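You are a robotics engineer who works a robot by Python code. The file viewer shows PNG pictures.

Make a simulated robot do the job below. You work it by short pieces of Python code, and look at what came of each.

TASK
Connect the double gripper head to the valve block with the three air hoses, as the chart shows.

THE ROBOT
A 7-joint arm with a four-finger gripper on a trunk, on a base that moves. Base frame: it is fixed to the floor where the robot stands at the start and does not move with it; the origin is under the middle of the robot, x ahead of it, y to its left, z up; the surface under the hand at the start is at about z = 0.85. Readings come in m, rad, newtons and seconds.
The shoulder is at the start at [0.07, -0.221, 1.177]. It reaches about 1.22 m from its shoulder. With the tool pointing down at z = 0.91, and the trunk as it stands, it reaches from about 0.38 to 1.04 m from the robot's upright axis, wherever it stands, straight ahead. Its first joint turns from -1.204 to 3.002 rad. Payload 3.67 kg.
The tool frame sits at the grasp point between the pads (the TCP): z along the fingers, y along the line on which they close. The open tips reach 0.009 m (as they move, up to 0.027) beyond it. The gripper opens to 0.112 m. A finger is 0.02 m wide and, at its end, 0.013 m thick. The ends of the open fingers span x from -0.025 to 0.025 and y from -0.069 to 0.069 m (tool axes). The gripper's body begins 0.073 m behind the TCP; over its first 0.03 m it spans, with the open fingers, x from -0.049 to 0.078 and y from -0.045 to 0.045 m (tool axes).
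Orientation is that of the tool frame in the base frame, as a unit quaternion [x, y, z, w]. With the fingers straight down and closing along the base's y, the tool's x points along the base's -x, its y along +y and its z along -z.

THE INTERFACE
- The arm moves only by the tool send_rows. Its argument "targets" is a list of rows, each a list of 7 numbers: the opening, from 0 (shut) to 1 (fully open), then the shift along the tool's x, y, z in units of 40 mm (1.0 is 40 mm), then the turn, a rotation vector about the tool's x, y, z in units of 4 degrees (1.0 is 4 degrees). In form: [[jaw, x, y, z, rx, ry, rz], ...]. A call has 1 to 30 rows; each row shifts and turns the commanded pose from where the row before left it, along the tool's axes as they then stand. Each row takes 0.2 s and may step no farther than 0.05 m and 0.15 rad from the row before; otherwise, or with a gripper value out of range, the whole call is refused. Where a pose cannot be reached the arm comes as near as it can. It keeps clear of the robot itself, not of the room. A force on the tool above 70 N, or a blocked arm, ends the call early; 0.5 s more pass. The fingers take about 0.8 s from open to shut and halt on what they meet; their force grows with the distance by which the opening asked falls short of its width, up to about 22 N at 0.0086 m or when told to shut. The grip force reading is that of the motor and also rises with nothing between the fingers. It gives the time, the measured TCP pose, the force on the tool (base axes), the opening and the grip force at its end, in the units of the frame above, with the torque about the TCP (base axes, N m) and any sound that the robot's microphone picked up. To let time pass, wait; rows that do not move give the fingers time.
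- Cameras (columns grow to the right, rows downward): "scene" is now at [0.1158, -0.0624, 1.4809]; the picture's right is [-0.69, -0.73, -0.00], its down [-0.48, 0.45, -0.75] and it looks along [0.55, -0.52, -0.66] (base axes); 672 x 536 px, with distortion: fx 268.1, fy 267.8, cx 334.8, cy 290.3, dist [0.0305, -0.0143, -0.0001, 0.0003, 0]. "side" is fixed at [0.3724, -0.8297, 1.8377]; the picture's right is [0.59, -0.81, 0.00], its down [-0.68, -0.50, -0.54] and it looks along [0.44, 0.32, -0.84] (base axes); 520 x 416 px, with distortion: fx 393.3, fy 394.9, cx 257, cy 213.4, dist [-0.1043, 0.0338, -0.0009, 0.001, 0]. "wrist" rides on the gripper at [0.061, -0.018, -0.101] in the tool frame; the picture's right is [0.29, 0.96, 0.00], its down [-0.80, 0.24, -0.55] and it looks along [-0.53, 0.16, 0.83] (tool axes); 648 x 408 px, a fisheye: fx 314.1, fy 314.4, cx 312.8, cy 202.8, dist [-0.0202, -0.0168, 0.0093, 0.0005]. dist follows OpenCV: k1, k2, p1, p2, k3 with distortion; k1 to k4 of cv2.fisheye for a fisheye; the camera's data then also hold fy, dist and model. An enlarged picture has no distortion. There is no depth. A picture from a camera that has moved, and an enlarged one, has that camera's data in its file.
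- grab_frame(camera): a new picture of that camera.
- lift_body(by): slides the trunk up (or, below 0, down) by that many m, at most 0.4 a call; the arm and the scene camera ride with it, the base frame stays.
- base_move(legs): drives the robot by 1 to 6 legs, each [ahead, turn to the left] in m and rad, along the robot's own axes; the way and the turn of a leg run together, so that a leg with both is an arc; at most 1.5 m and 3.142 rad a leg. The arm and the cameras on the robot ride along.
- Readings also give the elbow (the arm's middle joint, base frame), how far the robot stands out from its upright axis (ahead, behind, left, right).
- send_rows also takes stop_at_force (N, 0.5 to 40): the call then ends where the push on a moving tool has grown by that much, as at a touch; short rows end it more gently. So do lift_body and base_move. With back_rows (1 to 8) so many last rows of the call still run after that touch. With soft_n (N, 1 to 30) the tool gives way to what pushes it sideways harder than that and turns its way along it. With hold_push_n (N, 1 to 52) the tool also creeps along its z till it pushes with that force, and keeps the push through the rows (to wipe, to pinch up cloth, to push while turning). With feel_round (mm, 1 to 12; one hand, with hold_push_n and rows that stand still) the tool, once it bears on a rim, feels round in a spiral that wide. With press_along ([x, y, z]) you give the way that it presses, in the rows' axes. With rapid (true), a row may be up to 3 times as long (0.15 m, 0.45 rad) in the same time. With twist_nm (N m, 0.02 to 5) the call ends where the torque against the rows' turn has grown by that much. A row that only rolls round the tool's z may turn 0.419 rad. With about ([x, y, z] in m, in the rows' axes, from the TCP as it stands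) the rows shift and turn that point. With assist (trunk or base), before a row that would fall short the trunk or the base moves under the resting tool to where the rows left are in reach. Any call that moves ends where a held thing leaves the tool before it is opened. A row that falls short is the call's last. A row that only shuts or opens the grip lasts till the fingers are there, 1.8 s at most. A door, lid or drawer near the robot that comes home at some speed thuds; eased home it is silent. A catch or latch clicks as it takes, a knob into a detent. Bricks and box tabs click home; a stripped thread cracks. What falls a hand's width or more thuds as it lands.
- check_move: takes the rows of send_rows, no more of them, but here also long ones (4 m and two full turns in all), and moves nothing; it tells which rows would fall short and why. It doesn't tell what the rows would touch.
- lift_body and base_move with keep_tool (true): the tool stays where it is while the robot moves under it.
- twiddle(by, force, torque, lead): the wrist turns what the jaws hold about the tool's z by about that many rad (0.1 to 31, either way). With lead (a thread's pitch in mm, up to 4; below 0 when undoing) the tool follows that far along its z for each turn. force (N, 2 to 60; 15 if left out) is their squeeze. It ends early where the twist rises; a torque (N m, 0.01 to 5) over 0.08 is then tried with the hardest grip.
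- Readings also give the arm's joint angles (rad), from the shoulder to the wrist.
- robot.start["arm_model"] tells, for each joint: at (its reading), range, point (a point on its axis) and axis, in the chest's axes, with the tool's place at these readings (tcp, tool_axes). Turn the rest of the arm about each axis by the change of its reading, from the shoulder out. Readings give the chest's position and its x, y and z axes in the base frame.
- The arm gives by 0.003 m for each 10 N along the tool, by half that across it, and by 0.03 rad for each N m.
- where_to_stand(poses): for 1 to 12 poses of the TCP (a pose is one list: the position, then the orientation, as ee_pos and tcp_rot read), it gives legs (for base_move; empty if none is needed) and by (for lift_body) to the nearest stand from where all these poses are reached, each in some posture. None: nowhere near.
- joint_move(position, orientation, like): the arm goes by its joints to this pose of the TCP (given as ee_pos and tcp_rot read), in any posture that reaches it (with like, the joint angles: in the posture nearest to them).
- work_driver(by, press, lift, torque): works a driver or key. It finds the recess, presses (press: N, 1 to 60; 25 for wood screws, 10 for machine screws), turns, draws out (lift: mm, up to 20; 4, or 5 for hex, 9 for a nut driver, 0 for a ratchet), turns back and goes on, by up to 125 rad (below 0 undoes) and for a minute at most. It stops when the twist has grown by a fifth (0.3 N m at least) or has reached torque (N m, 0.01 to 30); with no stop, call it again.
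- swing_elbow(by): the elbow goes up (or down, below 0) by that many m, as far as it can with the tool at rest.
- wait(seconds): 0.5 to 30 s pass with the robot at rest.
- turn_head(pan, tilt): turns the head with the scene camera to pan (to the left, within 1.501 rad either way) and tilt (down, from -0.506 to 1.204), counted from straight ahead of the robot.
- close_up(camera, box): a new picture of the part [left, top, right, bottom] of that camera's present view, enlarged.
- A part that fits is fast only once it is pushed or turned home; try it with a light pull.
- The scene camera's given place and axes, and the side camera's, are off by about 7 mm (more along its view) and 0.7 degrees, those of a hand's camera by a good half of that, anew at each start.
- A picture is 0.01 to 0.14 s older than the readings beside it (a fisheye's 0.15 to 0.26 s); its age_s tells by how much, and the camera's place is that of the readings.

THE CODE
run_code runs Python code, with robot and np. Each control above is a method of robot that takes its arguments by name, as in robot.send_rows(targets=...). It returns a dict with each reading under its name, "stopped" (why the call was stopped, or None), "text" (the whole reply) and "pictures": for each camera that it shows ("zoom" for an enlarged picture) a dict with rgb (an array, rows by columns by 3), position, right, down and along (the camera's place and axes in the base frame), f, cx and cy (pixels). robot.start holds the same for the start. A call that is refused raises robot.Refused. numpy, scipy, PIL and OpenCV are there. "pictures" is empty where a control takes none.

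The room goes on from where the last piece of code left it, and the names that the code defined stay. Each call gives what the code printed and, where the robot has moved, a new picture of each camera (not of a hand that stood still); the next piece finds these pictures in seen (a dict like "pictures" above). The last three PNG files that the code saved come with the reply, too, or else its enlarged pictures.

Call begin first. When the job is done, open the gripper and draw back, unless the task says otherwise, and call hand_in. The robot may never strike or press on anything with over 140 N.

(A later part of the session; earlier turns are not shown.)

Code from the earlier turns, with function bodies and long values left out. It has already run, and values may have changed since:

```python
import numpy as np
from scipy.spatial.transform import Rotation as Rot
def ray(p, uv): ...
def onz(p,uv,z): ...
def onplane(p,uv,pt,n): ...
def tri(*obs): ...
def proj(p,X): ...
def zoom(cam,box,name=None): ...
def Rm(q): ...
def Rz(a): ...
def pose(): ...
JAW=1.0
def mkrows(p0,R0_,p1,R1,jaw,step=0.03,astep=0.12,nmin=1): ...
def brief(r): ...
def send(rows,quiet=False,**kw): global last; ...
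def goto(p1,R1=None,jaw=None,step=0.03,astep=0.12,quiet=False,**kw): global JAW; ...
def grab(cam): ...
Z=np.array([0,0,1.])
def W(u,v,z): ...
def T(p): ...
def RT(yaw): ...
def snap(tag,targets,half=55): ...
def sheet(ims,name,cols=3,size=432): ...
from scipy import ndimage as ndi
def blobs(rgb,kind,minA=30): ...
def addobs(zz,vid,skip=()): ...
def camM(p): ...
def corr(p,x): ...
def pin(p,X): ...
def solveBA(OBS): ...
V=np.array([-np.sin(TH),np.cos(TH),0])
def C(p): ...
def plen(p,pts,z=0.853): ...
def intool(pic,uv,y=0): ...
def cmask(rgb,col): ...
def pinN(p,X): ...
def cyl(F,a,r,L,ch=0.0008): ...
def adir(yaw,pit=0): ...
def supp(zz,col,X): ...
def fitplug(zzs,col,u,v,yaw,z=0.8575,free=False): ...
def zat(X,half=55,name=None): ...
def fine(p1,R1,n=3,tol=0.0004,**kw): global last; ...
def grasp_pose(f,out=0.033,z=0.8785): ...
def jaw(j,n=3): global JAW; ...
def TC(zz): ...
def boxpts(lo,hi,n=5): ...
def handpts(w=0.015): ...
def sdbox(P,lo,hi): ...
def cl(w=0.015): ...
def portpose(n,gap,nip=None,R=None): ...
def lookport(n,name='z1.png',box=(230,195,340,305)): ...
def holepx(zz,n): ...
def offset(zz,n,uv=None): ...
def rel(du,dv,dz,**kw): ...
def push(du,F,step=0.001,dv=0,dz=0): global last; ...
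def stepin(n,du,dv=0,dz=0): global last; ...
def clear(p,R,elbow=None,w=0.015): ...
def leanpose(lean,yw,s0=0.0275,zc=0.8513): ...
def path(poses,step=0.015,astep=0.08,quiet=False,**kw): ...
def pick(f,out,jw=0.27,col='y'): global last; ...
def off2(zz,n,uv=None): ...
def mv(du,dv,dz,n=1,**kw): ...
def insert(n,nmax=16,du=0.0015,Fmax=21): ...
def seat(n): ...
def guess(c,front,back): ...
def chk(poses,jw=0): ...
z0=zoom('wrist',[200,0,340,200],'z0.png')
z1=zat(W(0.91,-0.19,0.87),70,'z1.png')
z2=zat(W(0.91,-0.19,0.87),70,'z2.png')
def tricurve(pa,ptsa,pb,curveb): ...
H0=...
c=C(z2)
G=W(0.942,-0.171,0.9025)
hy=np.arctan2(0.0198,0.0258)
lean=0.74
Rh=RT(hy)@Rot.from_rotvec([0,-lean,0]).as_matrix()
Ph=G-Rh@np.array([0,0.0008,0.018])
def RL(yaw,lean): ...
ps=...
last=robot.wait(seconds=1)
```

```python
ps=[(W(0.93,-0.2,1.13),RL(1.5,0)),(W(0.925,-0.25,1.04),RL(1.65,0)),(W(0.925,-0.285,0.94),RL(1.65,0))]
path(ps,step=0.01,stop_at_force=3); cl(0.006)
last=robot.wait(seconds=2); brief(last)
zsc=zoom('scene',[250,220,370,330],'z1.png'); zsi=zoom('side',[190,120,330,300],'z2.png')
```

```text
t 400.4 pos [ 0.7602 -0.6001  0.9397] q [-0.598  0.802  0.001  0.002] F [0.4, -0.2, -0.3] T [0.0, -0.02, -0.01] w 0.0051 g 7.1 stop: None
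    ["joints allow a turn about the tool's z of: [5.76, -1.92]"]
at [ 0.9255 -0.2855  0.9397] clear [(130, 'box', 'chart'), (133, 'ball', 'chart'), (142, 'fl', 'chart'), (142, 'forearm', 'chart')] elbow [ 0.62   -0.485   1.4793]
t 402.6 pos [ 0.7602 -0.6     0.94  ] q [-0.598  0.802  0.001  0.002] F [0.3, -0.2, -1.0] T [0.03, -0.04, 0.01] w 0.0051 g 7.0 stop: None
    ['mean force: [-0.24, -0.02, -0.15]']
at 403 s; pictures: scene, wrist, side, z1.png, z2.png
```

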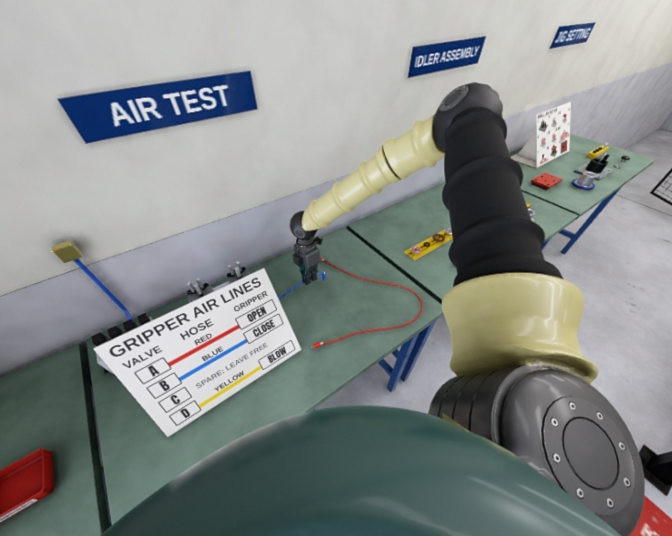

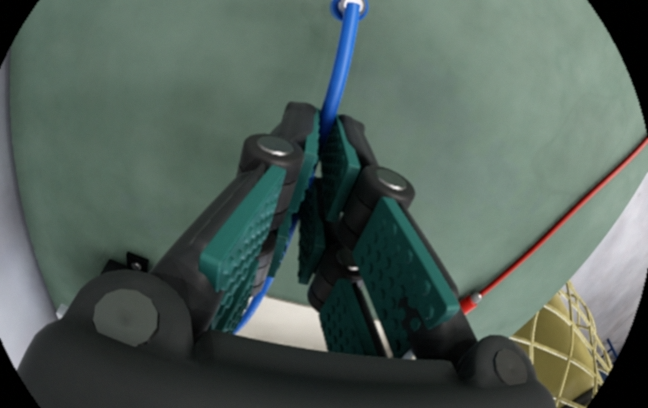

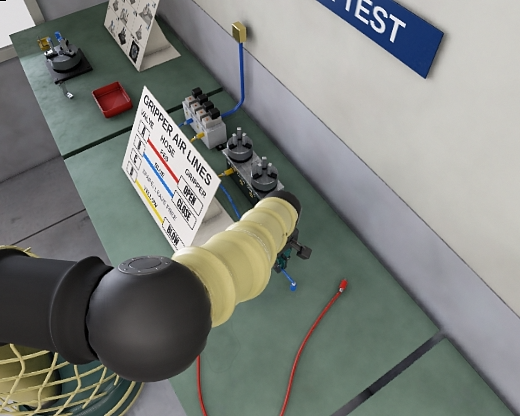

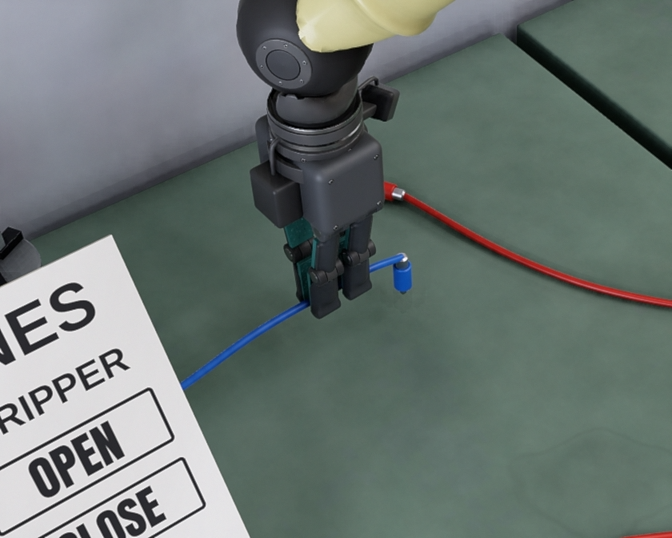

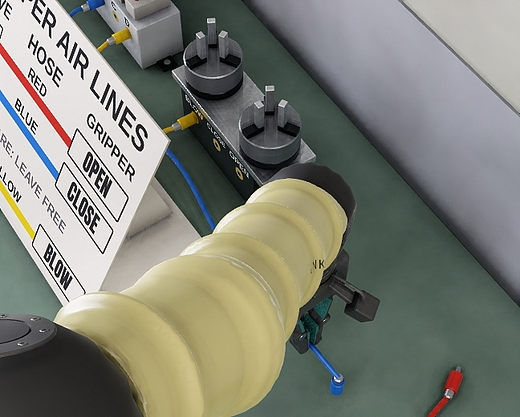

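```python
Xt,e=tri((zsc,(404,294)),(zsi,(337,399))); Xj,e2=tri((zsc,(403,258)),(zsi,(338,377))); print(T(Xt),e,T(Xj),e2)
p,R=pose(); a=adir(1.65)
p1=p-Z*0.021-a*0.012
ps=[(p1,R)]
for th in (0.3,0.6,0.9,1.2,1.45):
    pk=p1+a*0.044*np.sin(th)-Z*(0.044*(1-np.cos(th))+0.002); pk[2]=max(pk[2],0.8795); ps.append((pk,R))
print([T(x[0]).round(3).tolist() for x in ps])
path(ps[:3],step=0.004,stop_at_force=3)
zoom('scene',[270,240,350,310],'z1.png')
path(ps[3:],step=0.004,stop_at_force=3)
zoom('scene',[270,240,350,310],'z2.png')
```

```text
[ 0.9424 -0.3628  0.8585] [0.0088, 0.0088] [ 0.9405 -0.3585  0.9077] [0.0052, 0.0052]
[[0.926, -0.297, 0.919], [0.925, -0.284, 0.915], [0.924, -0.273, 0.909], [0.924, -0.263, 0.9], [0.923, -0.257, 0.889], [0.923, -0.254, 0.88]]
t 406.2 pos [ 0.7641 -0.5862  0.9097] q [-0.598  0.802  0.001  0.002] F [0.4, -0.5, -0.5] T [0.01, 0.0, -0.02] w 0.0051 g 7.5 stop: None
    ["joints allow a turn about the tool's z of: [5.76, -2.094]"]
t 408.7 pos [ 0.7682 -0.5708  0.8784] q [-0.598  0.802  0.001  0.002] F [0.3, -0.7, -0.4] T [0.01, 0.01, -0.05] w 0.0051 g 7.6 stop: None
    ["joints allow a turn about the tool's z of: [5.76, -2.094]"]
at 409 s; pictures: scene, wrist, side, z1.png, z2.png
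```

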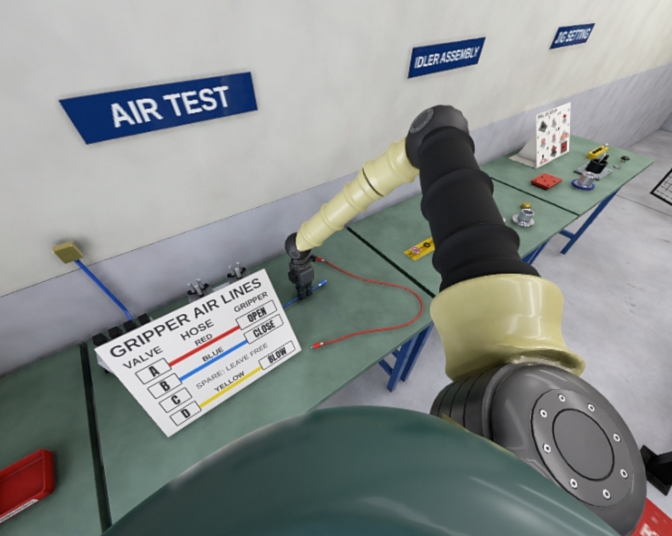

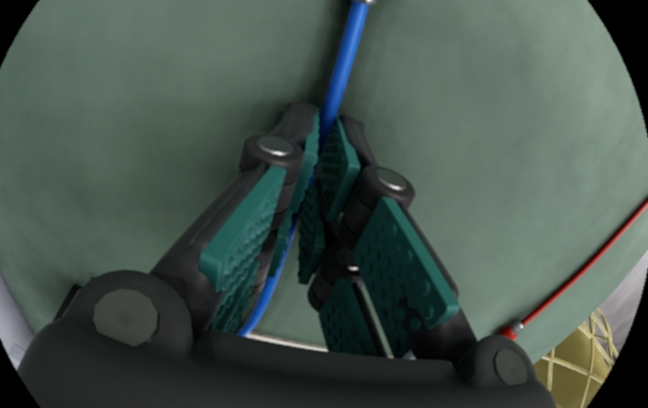

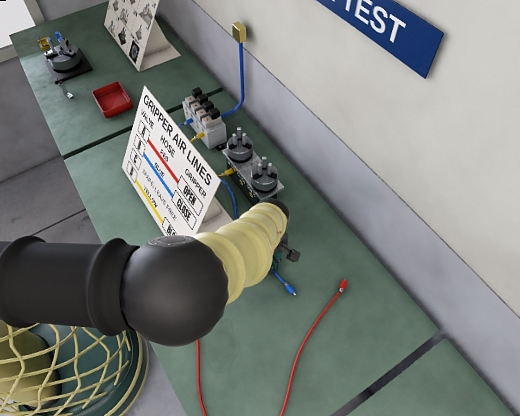

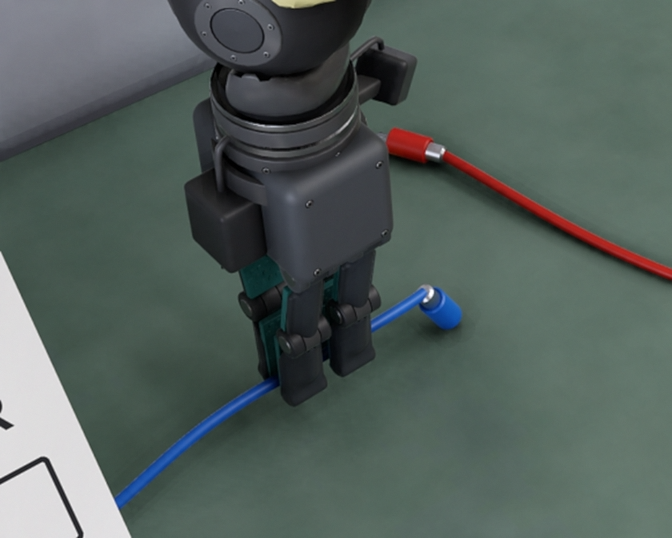

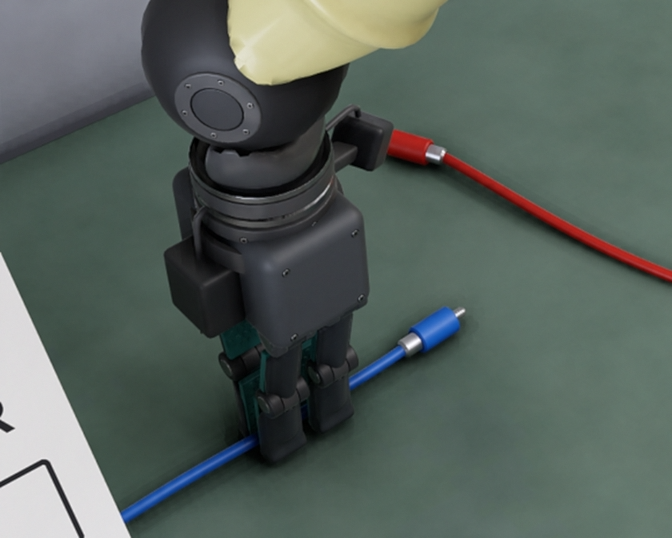

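```python
jaw(0.08,2); jaw(0.25,3)
goto(pose()[0]+Z*0.05,step=0.01)
goto(W(0.93,-0.22,1.10),RT(1.57),jaw=0.8); last=robot.wait(seconds=0.5)
zoom('wrist',[180,100,440,360],'z1.png')
zoom('side',[170,100,330,310],'z2.png')
path([(W(0.93,-0.30,1.05),RT(0)),(W(0.93,-0.33,0.97),RT(-1.5))],step=0.03,astep=0.12); cl(0.09)
last=robot.wait(seconds=0.5); print(last['joint angles'])
zq=zat(W(0.93,-0.34,0.857),70,'z3.png')
```

```text
t 409.4 pos [ 0.7687 -0.5708  0.8781] q [-0.601  0.799  0.001  0.001] F [-0.6, -0.2, 0.3] T [-0.02, 0.01, -0.02] w 0.0085 g 0.0 stop: None
    ['mean force: [-0.02, -0.19, -0.07]', "joints allow a turn about the tool's z of: [5.76, -2.094]"]
t 410.5 pos [ 0.7683 -0.5704  0.8787] q [-0.601  0.799  0.001 -0.004] F [-0.7, 0.0, -0.2] T [-0.01, 0.01, 0.0] w 0.0275 g 0.1 stop: None
    ['mean force: [0.17, 0.12, 0.06]', "joints allow a turn about the tool's z of: [5.76, -2.094]"]
t 412.1 pos [ 0.7672 -0.5705  0.9288] q [-0.601  0.799  0.001 -0.004] F [0.4, 0.1, -0.8] T [0.0, -0.01, -0.02] w 0.0275 g 0.0 stop: None
    ["joints allow a turn about the tool's z of: [5.76, -2.094]"]
t 413.7 pos [ 0.7885 -0.5404  1.1009] q [-0.564  0.826 -0.001  0.004] F [-0.2, 0.2, 0.6] T [0.01, 0.03, -0.01] w 0.0895 g 0.1 stop: None
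    ["joints allow a turn about the tool's z of: [5.411, -2.094]"]
t 419.9 pos [ 0.7463 -0.6441  0.9676] q [ 0.804  0.595  0.001 -0.001] F [-0.5, -0.8, 0.1] T [-0.02, 0.0, -0.05] w 0.0895 g 0.1 stop: None
    ["joints allow a turn about the tool's z of: [2.618, -5.061]"]
at [ 0.9284 -0.3316  0.9676] clear [(132, 'cam', 'chart'), (184, 'ball', 'chart'), (188, 'cam', 'chuckR'), (188, 'fl', 'chart')] elbow [ 0.6555 -0.389   1.586 ]
[2.117, 0.518, 0.141, 1.658, -0.78, -0.564, 1.794]
at 420 s; pictures: scene, wrist, side, z1.png, z2.png, z3.png
```

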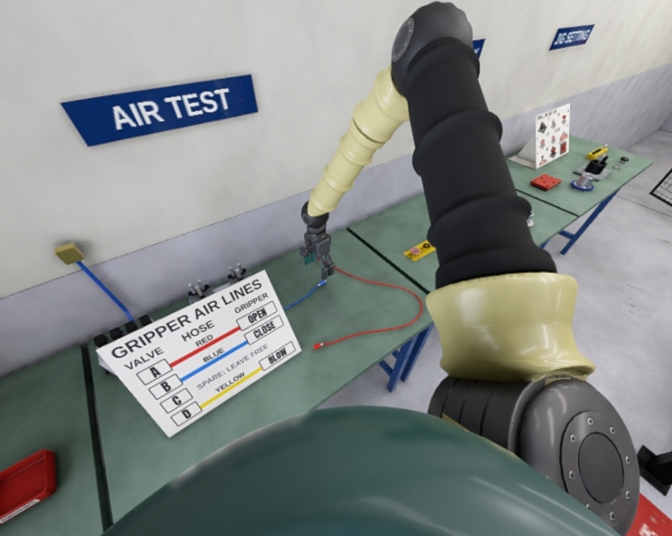

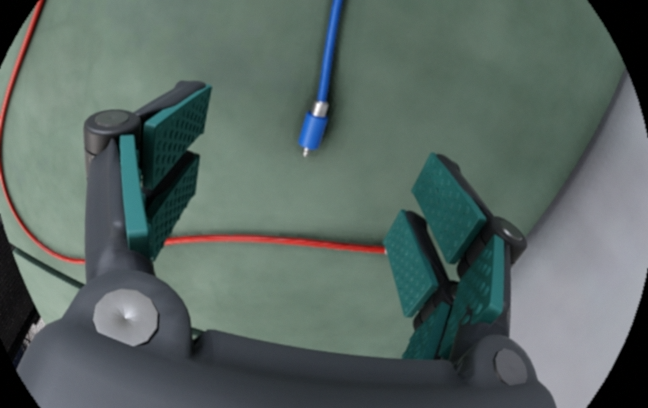

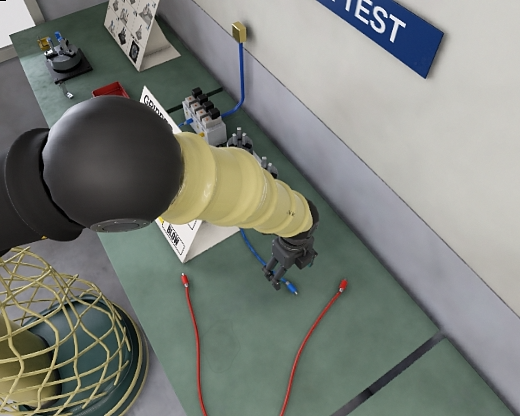

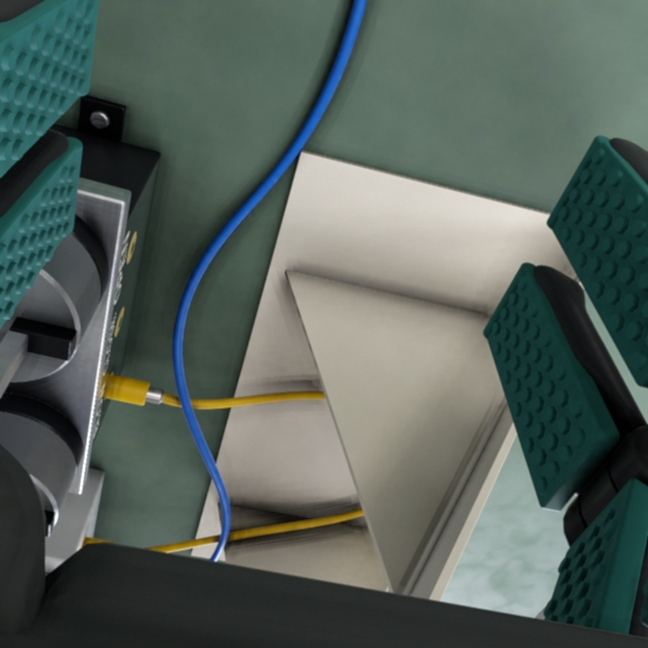

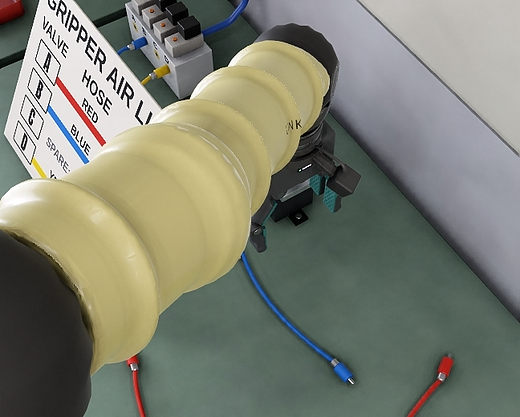

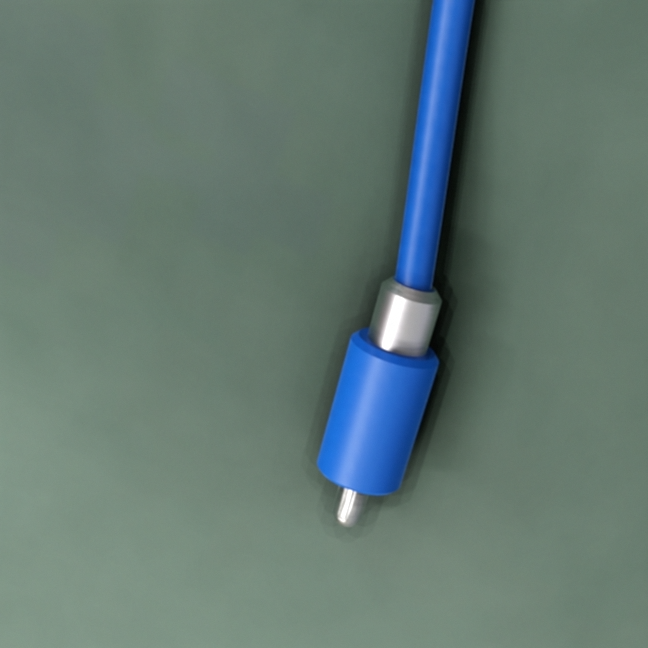

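```python
c=C(zq); f=fitplug([zq],'b',*guess(c,(358,478),(396,348)))
zz=pick(f,0.037,jw=0.27,col='b')
```

```text
fit [ 0.9412 -0.358   0.8576 -1.4691  0.0049  0.0076  0.0241] rms px 1.07
fit [ 0.9404 -0.3576  0.8564 -1.4613  0.0042  0.0076  0.0241] rms px 3.43
corr [-0.0033 -0.0003 -0.0204]
t 424.4 pos [ 0.7573 -0.6386  0.8804] q [ 0.793  0.609 -0.003 -0.001] F [0.0, -0.9, 0.2] T [0.01, -0.04, 0.01] w 0.0305 g 0.1 stop: None
    ["joints allow a turn about the tool's z of: [2.618, -5.061]"]
at 424 s; pictures: scene, wrist, side, z1.png, z2.png
```

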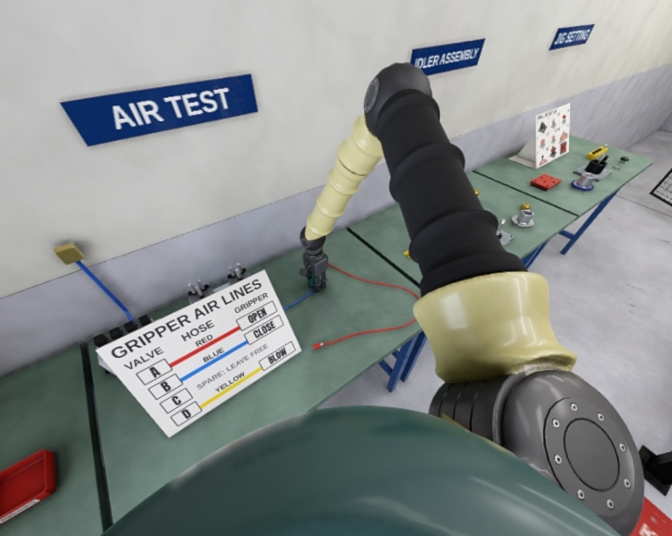

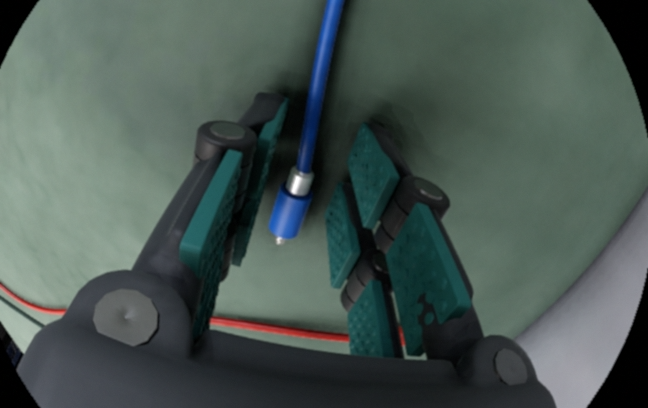

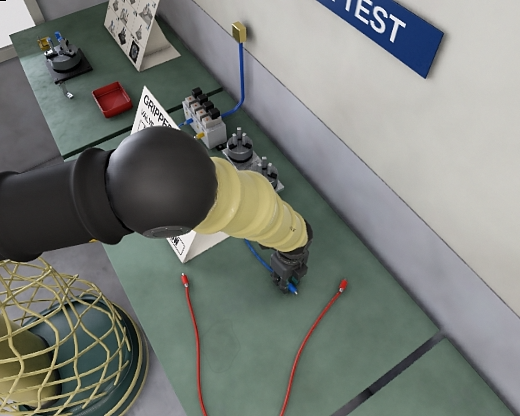

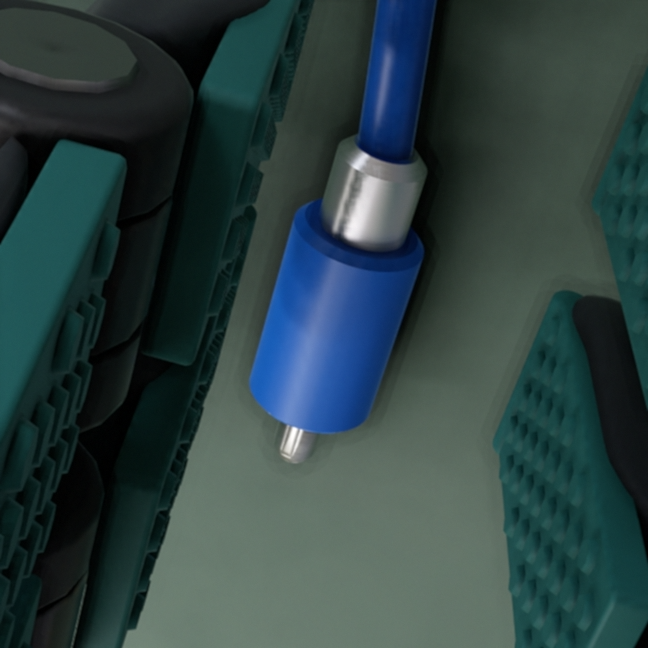

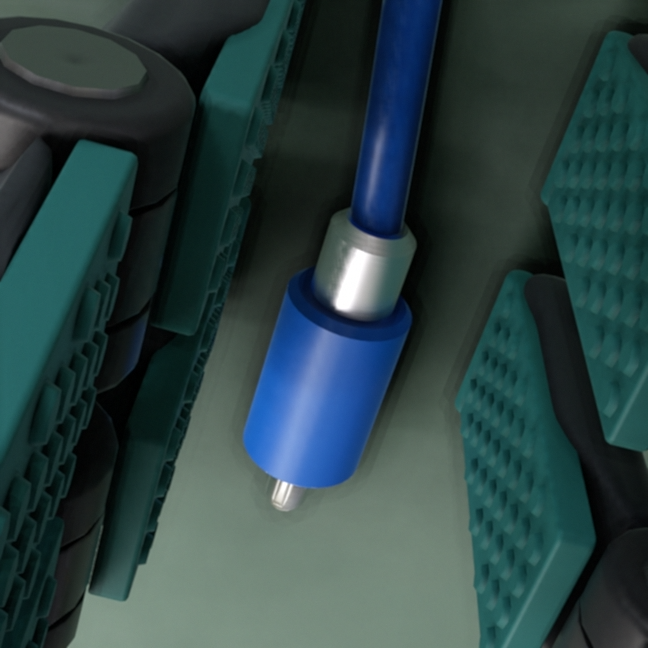

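```python
send([[JAW,0,-0.001/0.04,0.0014/0.04,0,0,0]]+[[JAW,0,0,0,0,0,0]])
z_a=pose()[0][2]
jaw(0.17,2); z_b=pose()[0][2]; jaw(0.0,4); zgrip=np.mean([z_a,z_b,pose()[0][2]]); print(zgrip)
goto(pose()[0]+Z*0.05,step=0.01)
zg2=zoom('wrist',[235,150,355,270],'z1.png')
goto(W(1.0,-0.325,0.945),RT(-1.3),step=0.008,stop_at_force=2.5); cl()
last=robot.swing_elbow(by=0.1); brief(last); cl()
zoom('side',[170,100,330,310],'z2.png')
```

```text
t 424.9 pos [ 0.7558 -0.6373  0.8783] q [ 0.793  0.609 -0.003 -0.001] F [-0.9, -0.1, 0.0] T [0.01, 0.0, 0.02] w 0.0305 g 0.0 stop: None
    ["joints allow a turn about the tool's z of: [2.618, -5.061]"]
t 425.7 pos [ 0.7563 -0.6369  0.8785] q [ 0.793  0.609  0.002 -0.001] F [-0.8, -0.4, 0.5] T [0.01, 0.0, 0.02] w 0.0193 g 0.1 stop: None
    ['mean force: [-0.02, -0.08, -0.04]', "joints allow a turn about the tool's z of: [2.618, -5.061]"]
t 426.9 pos [ 0.7553 -0.6373  0.8792] q [ 0.793  0.609  0.002 -0.001] F [0.6, 0.8, -0.4] T [-0.02, 0.03, -0.01] w 0.0148 g 21.8 stop: None
    ['mean force: [-0.11, 0.05, 0.15]', "joints allow a turn about the tool's z of: [2.618, -5.061]"]
0.8786666666666667
t 428.6 pos [ 0.7552 -0.6362  0.9259] q [ 0.793  0.609  0.002 -0.001] F [-0.8, -0.8, -0.1] T [0.01, -0.01, -0.01] w 0.0148 g 22.0 stop: None
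    ["joints allow a turn about the tool's z of: [2.618, -5.061]"]
t 431.8 pos [ 0.8163 -0.6638  0.9457] q [ 0.74   0.673 -0.002  0.001] F [0.1, -0.5, -0.6] T [-0.04, 0.01, 0.01] w 0.0148 g 21.6 stop: None
    ["joints allow a turn about the tool's z of: [2.618, -4.712]"]
at [ 1.0008 -0.3247  0.9457] clear [(152, 'cam', 'chart'), (154, 'cam', 'chuckR'), (162, 'cam', 'plate'), (172, 'cam', 'jawR')] elbow [ 0.6852 -0.3817  1.5288]
t 433.1 pos [ 0.8161 -0.6642  0.9461] q [ 0.74   0.673 -0.002  0.001] F [0.6, 0.3, -1.2] T [0.04, 0.01, 0.02] w 0.0148 g 21.7 stop: None
    ['out of reach, approached as far as the arm can: row 1']
at [ 1.0007 -0.3251  0.9461] clear [(152, 'cam', 'chart'), (155, 'cam', 'chuckR'), (163, 'cam', 'plate'), (172, 'cam', 'jawR')] elbow [ 0.7061 -0.3173  1.5516]
at 433 s; pictures: scene, wrist, side, z1.png, z2.png
```

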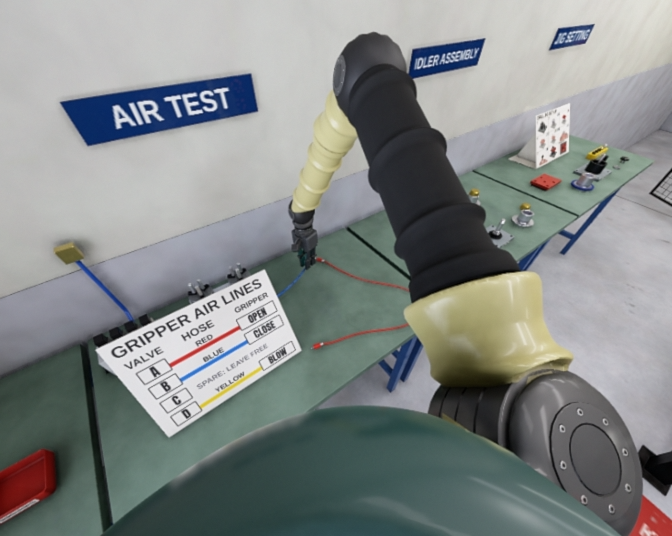

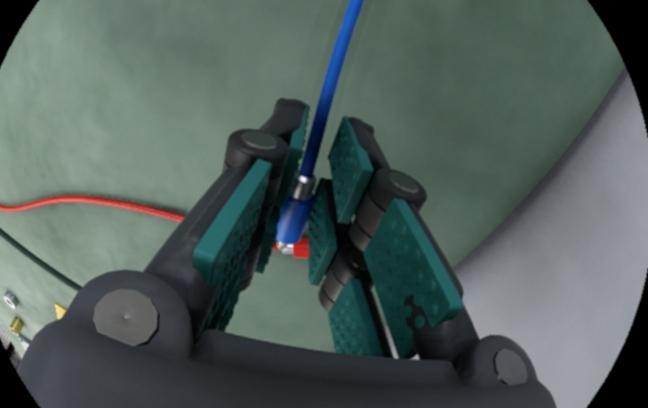

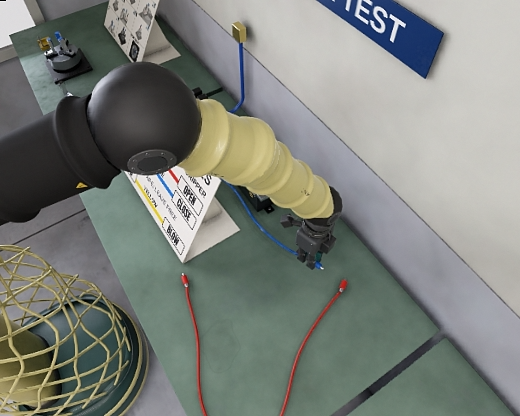

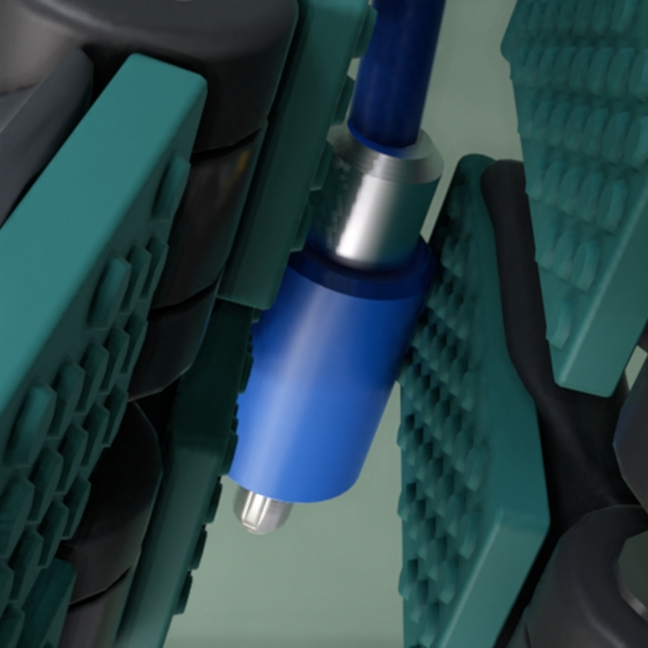

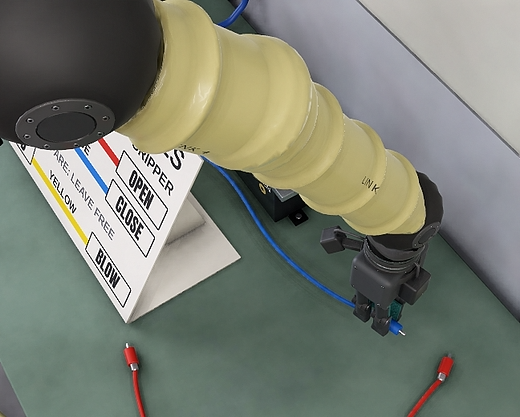

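```python
NIP=onz(TC(zg2),(262,507),zgrip-0.8575); print(NIP)
ps=[(W(0.99,-0.26,0.94),RT(-1.25)),(W(0.975,-0.2,0.935),RT(-1.1))]
for pk,Rk in ps: print(clear(pk,Rk))
path(ps,step=0.008,stop_at_force=3); cl()
last=robot.wait(seconds=0.5); brief(last)
zoom('side',[170,100,330,280],'z2.png')
```

```text
[-0.0444  0.0009  0.0212]
[(96, 'cam', 'chart'), (105, 'cam', 'chuckR'), (112, 'knuck', 'plate'), (115, 'cam', 'jawR')]
[(48, 'knuck', 'plate'), (49, 'cam', 'chart'), (59, 'body', 'chuckR'), (59, 'fing', 'plate')]
t 438.7 pos [ 0.8358 -0.5366  0.9346] q [0.671 0.741 0.001 0.001] F [0.1, -0.5, 0.9] T [0.01, -0.02, -0.03] w 0.0148 g 21.7 stop: None
    ["joints allow a turn about the tool's z of: [2.793, -4.887]"]
at [ 0.9731 -0.199   0.9346] clear [(47, 'cam', 'chart'), (47, 'knuck', 'plate'), (58, 'body', 'chuckR'), (59, 'fing', 'plate')] elbow [ 0.726  -0.2451  1.5671]
t 439.2 pos [ 0.8359 -0.5368  0.9348] q [0.671 0.741 0.001 0.001] F [-0.2, 0.1, 0.7] T [-0.05, 0.0, 0.01] w 0.0148 g 21.7 stop: None
    ['mean force: [-0.35, 0.08, -0.31]']
at 439 s; pictures: scene, wrist, side, z2.png
```

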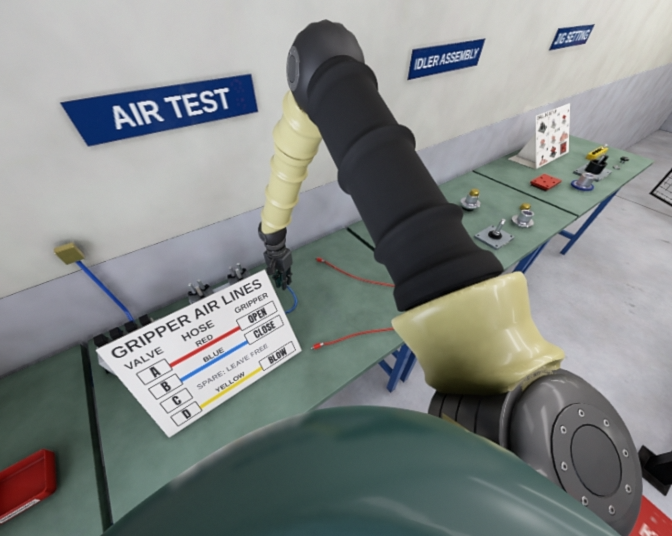

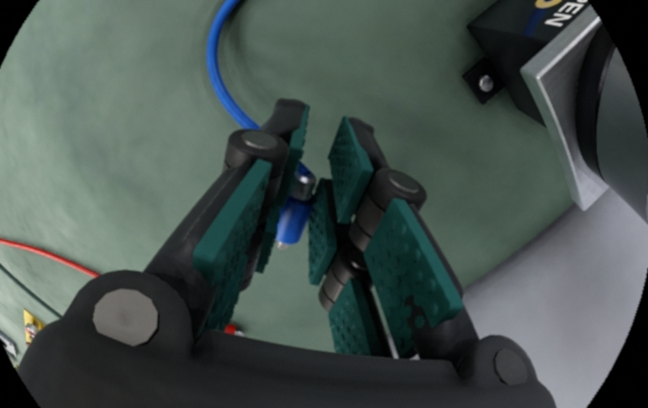

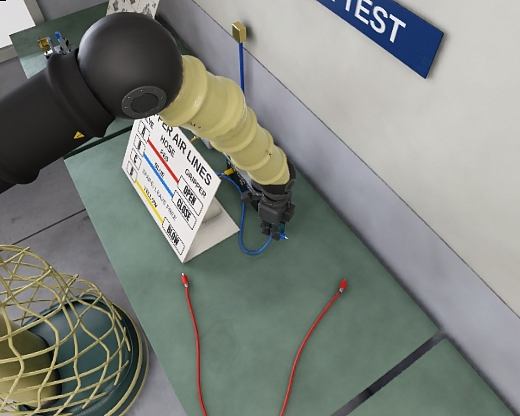

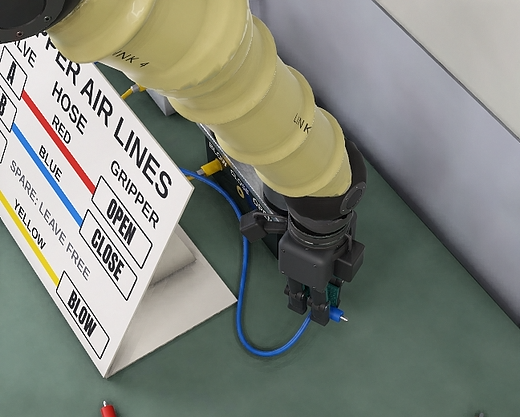

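```python
path([(W(0.975,-0.28,0.935),RT(-1.3)),(W(0.96,-0.335,0.92),RT(-1.45))],step=0.008,stop_at_force=2.5)
goto(W(0.96,-0.335,0.885),step=0.008); goto(W(0.96,-0.335,0.878),step=0.002,stop_at_force=2.5)
zoom('wrist',[220,40,420,280],'z1.png')
jaw(0.16,2); jaw(0.3,3)
goto(pose()[0]+Z*0.06,step=0.012)
path([(W(0.94,-0.28,1.0),RT(0)),(W(0.935,-0.2,1.0),RT(1.57))],step=0.03,astep=0.12); cl(0.035)
jaw(0.7,3)
last=robot.wait(seconds=0.5)
zh=zoom('wrist',[190,20,450,340],'z2.png')
```

```text
t 445.2 pos [ 0.7761 -0.6596  0.9196] q [0.789 0.614 0.    0.001] F [0.5, 0.1, -1.2] T [0.02, 0.01, 0.01] w 0.0148 g 21.9 stop: None
    ["joints allow a turn about the tool's z of: [2.618, -4.887]"]
t 446.8 pos [ 0.7746 -0.6594  0.8865] q [0.789 0.615 0.    0.001] F [0.8, 0.3, -0.6] T [0.03, 0.01, 0.0] w 0.0148 g 21.8 stop: None
    ["joints allow a turn about the tool's z of: [2.618, -4.887]"]
t 448.6 pos [ 0.7732 -0.6586  0.8779] q [0.789 0.615 0.    0.001] F [-0.2, 0.0, 0.7] T [-0.01, -0.02, 0.02] w 0.0148 g 22.2 stop: stopped in row 5: the force on the tool changed by as much as was asked; the commanded pose now lies on the row's line, as far along as the tool got
    ["joints allow a turn about the tool's z of: [2.618, -4.887]", "stopped in row 5: the force on the tool changed by as much as was asked; the commanded pose now lies on the row's line, as far along as the tool got"]
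t 449.2 pos [ 0.7744 -0.6579  0.8764] q [0.789 0.615 0.    0.   ] F [0.3, 0.3, -0.6] T [0.0, 0.01, 0.0] w 0.0175 g 0.0 stop: None
    ['mean force: [-0.13, 0.07, 0.04]', "joints allow a turn about the tool's z of: [2.618, -4.887]"]
t 450.2 pos [ 0.7732 -0.6594  0.878 ] q [0.789 0.615 0.    0.   ] F [-0.1, -0.3, -0.2] T [0.01, 0.01, 0.0] w 0.0335 g 0.0 stop: None
    ['mean force: [0.13, -0.05, -0.07]', "joints allow a turn about the tool's z of: [2.618, -4.887]"]
t 451.6 pos [ 0.7735 -0.6583  0.9384] q [0.789 0.614 0.001 0.001] F [-0.6, 0.2, 0.3] T [-0.01, 0.0, 0.0] w 0.0335 g 0.0 stop: None
    ["joints allow a turn about the tool's z of: [2.618, -4.887]"]
t 457.4 pos [ 0.7999 -0.5236  0.9987] q [-0.567  0.823  0.002 -0.004] F [-0.2, -0.7, 0.3] T [-0.05, -0.01, 0.0] w 0.0335 g 0.1 stop: None
    ["joints allow a turn about the tool's z of: [5.411, -2.269]"]
at [ 0.9349 -0.1998  0.9987] clear [(50, 'box', 'chart'), (56, 'body', 'chart'), (66, 'knuck', 'chart'), (67, 'fl', 'chart')] elbow [ 0.656  -0.4069  1.5528]
t 458.6 pos [ 0.8    -0.5238  0.999 ] q [-0.566  0.824  0.002 -0.002] F [0.1, -0.1, -0.3] T [-0.01, 0.02, 0.0] w 0.0784 g 0.1 stop: None
    ['mean force: [-0.21, 0.23, 0.14]', "joints allow a turn about the tool's z of: [5.411, -2.269]"]
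at 459 s; pictures: scene, wrist, side, z1.png, z2.png
```

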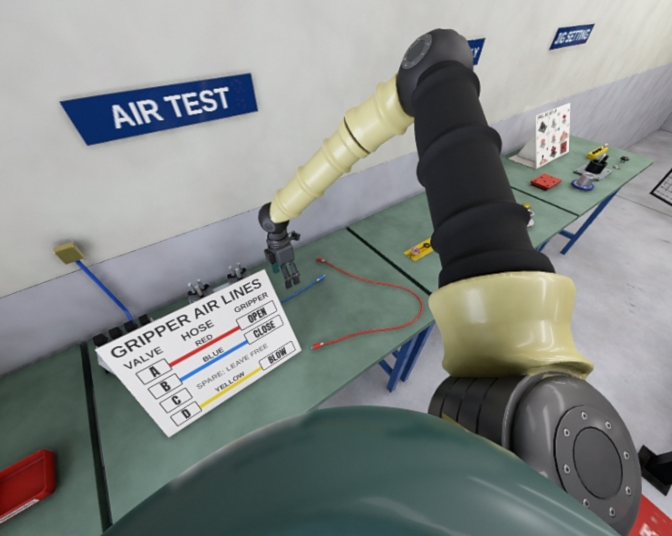

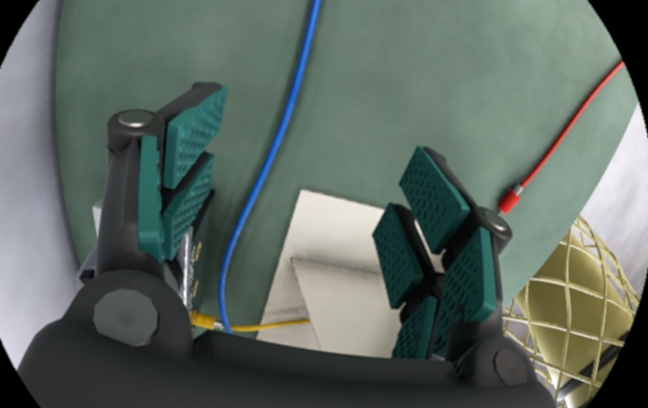

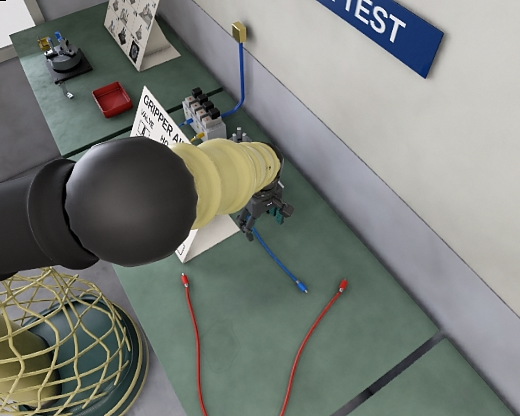

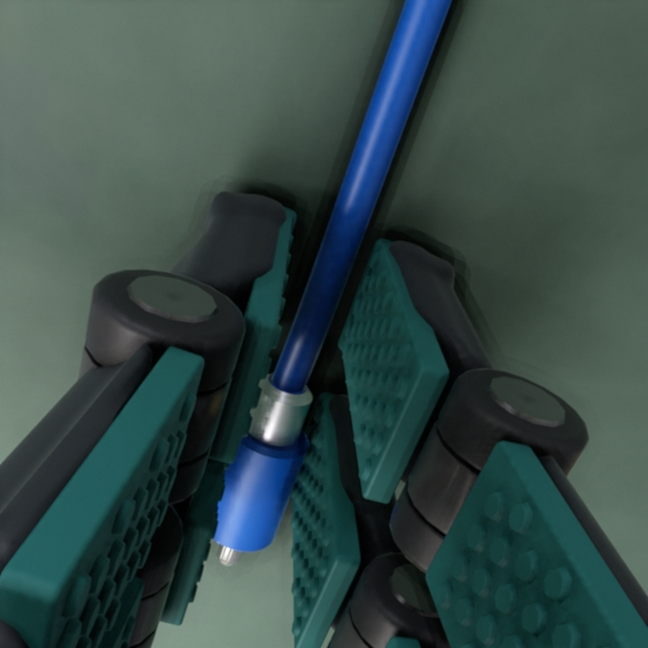

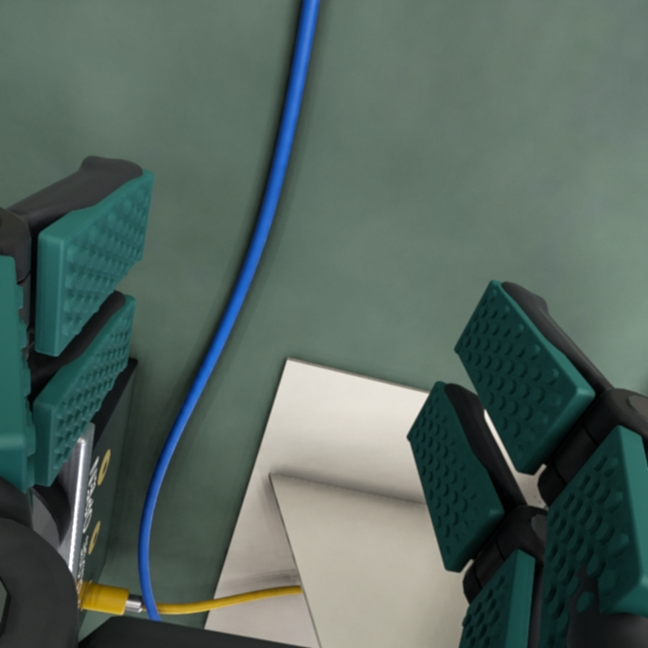

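```python
def hoseline(zz,col,ymax=640):
    m=cmask(zz['rgb'],col);L,n=ndi.label(m); i=1+np.argmax([(L==k).sum() for k in range(1,n+1)])
    return [(float(np.nonzero(L[y]==i)[0].mean()),float(y)) for y in range(4,ymax,20) if (L[y]==i).any()]
goto(W(0.99,-0.215,1.0),RT(1.75),step=0.02); last=robot.wait(seconds=0.5)
zh2=zoom('wrist',[230,20,490,340],'z2.png')
la=hoseline(zh,'b');lb=hoseline(zh2,'b')
HB=tricurve(C(zh),la[2::3],C(zh2),lb)
```

```text
t 460.2 pos [ 0.8464 -0.558   0.9994] q [-0.636  0.772  0.001  0.   ] F [0.0, -1.2, -0.4] T [-0.02, -0.01, 0.03] w 0.0784 g 0.1 stop: None
    ["joints allow a turn about the tool's z of: [5.585, -1.92]"]
(304.0, 44.0) [ 0.9502 -0.2558  0.85  ] [0.0001, 0.0001]
(292.5, 104.0) [ 0.9485 -0.2342  0.8508] [0.0002, 0.0002]
(280.0, 164.0) [ 0.9469 -0.2104  0.85  ] [0.0003, 0.0003]
(264.0, 224.0) [ 0.9469 -0.1824  0.851 ] [0.0002, 0.0002]
(243.0, 284.0) [ 0.9491 -0.1504  0.8511] [0.0002, 0.0002]
(218.0, 344.0) [ 0.9536 -0.1142  0.8526] [0.0002, 0.0002]
(189.0, 404.0) [ 0.9607 -0.0764  0.86  ] [0.0003, 0.0003]
(163.0, 464.0) [ 0.9667 -0.0376  0.8704] [0.0003, 0.0003]
(146.0, 524.0) [ 0.9679 -0.0003  0.8848] [0.0003, 0.0003]
(144.5, 584.0) [0.9602 0.0383 0.8976] [0.0002, 0.0002]
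at 461 s; pictures: scene, wrist, side, z2.png
```

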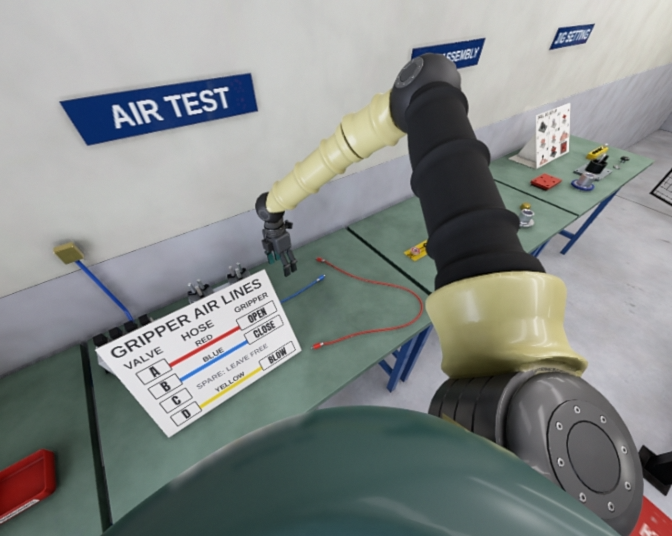

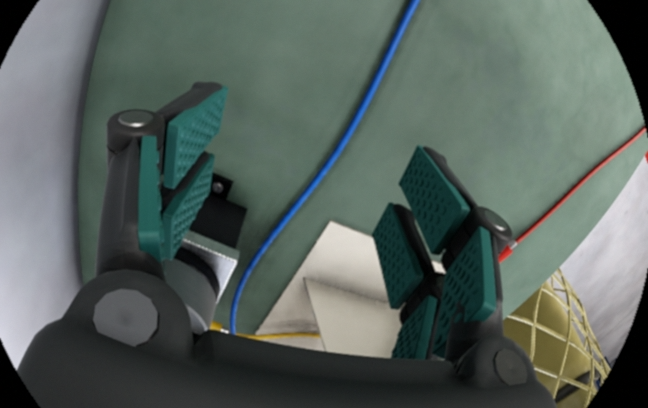

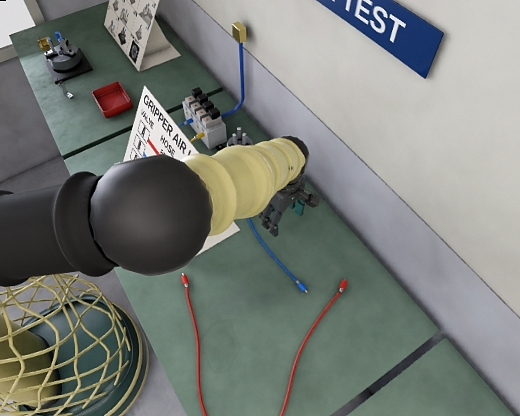

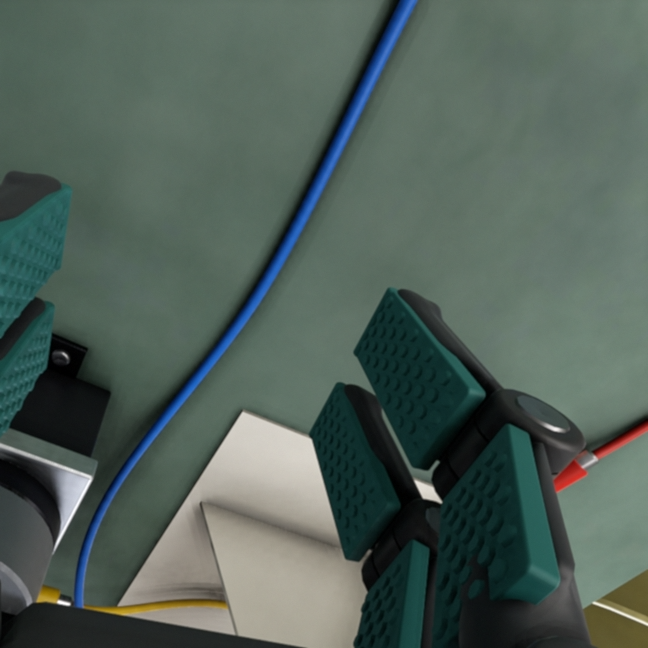

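```python
feed=[(W(0.945,-0.15,0.93),RT(1.65)),(W(0.942,-0.11,0.935),RT(1.9)),(W(0.942,-0.06,0.935),RT(2.0)),(W(0.942,0.0,0.935),RT(2.1))]
for pk,Rk in feed: print(T(pk),clear(pk,Rk,W(0.73,pk@V-0.2,1.53),0.006))
Pg=W(0.9495,-0.155,0.8785)
goto(Pg+Z*0.03,RT(1.49),jaw=0.2,step=0.02); cl(0.022)
goto(Pg-Z*0.002,RT(1.49),step=0.003,stop_at_force=2.5); cl(0.022)
send([[JAW,0,0,-0.0005/0.04,0,0,0]])
zoom('wrist',[220,60,420,300],'z1.png')
jaw(0.09,3); jaw(0.015,4)
path(feed[:3],step=0.008,astep=0.06,stop_at_force=3); cl(0.006)
zoom('side',[170,100,330,280],'z2.png')
```

```text
[ 0.945 -0.15   0.93 ] [(14, 'knuck', 'plate'), (33, 'ball', 'chart'), (33, 'body', 'chart'), (33, 'knuck', 'head')]
[ 0.942 -0.11   0.935] [(8, 'knuck', 'plate'), (16, 'knuck', 'head'), (21, 'knuck', 'chuckR'), (23, 'body', 'chart')]
[ 0.942 -0.06   0.935] [(3, 'knuck', 'plate'), (4, 'knuck', 'chuckR'), (6, 'knuck', 'head'), (8, 'knuck', 'baseR')]
[ 0.942 -0.     0.935] [(-1, 'cam', 'jawR'), (2, 'knuck', 'plate'), (6, 'knuck', 'head'), (24, 'fing', 'plate')]
t 462.2 pos [ 0.8266 -0.4842  0.9053] q [-0.533  0.846  0.001  0.   ] F [0.7, -0.7, 0.4] T [0.0, 0.01, 0.04] w 0.0225 g 0.1 stop: None
    ["joints allow a turn about the tool's z of: [5.236, -2.269]"]
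at [ 0.9456 -0.1535  0.9053] clear [(20, 'knuck', 'plate'), (28, 'ball', 'chart'), (29, 'forearm', 'chart'), (34, 'fing', 'plate')] elbow [ 0.7072 -0.3524  1.4974]
t 464.6 pos [ 0.8313 -0.4877  0.8784] q [-0.534  0.845  0.001 -0.001] F [0.1, -0.2, -0.4] T [0.01, -0.03, 0.0] w 0.0225 g 0.2 stop: None
    ["joints allow a turn about the tool's z of: [5.236, -2.269]"]
at [ 0.9512 -0.155   0.8784] clear [(21, 'knuck', 'plate'), (22, 'body', 'plate'), (23, 'box', 'plate'), (26, 'forearm', 'chart')] elbow [ 0.717  -0.345   1.4747]
t 464.9 pos [ 0.8316 -0.4877  0.8789] q [-0.534  0.845  0.001  0.   ] F [-0.1, 0.0, -0.6] T [0.0, -0.01, 0.0] w 0.0225 g 0.0 stop: None
    ["joints allow a turn about the tool's z of: [5.236, -2.269]"]
t 465.9 pos [ 0.8331 -0.4892  0.8787] q [-0.53   0.848 -0.002  0.   ] F [0.3, -0.3, -0.7] T [0.02, -0.02, 0.03] w 0.0104 g 0.1 stop: None
    ['mean force: [-0.08, -0.1, -0.28]', "joints allow a turn about the tool's z of: [5.236, -2.269]"]
t 467.1 pos [ 0.8332 -0.4896  0.8784] q [-0.53   0.848 -0.001  0.   ] F [0.1, 0.2, 0.5] T [0.02, 0.01, 0.0] w 0.0048 g 21.6 stop: None
    ['mean force: [0.24, 0.09, 0.13]', "joints allow a turn about the tool's z of: [5.236, -2.269]"]
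t 473.4 pos [ 0.8556 -0.3958  0.9364] q [ 0.728 -0.686 -0.002  0.003] F [-0.6, -0.4, -0.1] T [0.06, 0.01, 0.0] w 0.0048 g 21.6 stop: None
    ["joints allow a turn about the tool's z of: [5.585, -1.92]"]
at [ 0.9408 -0.0606  0.9364] clear [(4, 'knuck', 'plate'), (5, 'knuck', 'chuckR'), (8, 'knuck', 'head'), (9, 'knuck', 'baseR')] elbow [ 0.7236 -0.3127  1.506 ]
at 474 s; pictures: scene, wrist, side, z1.png, z2.png
```

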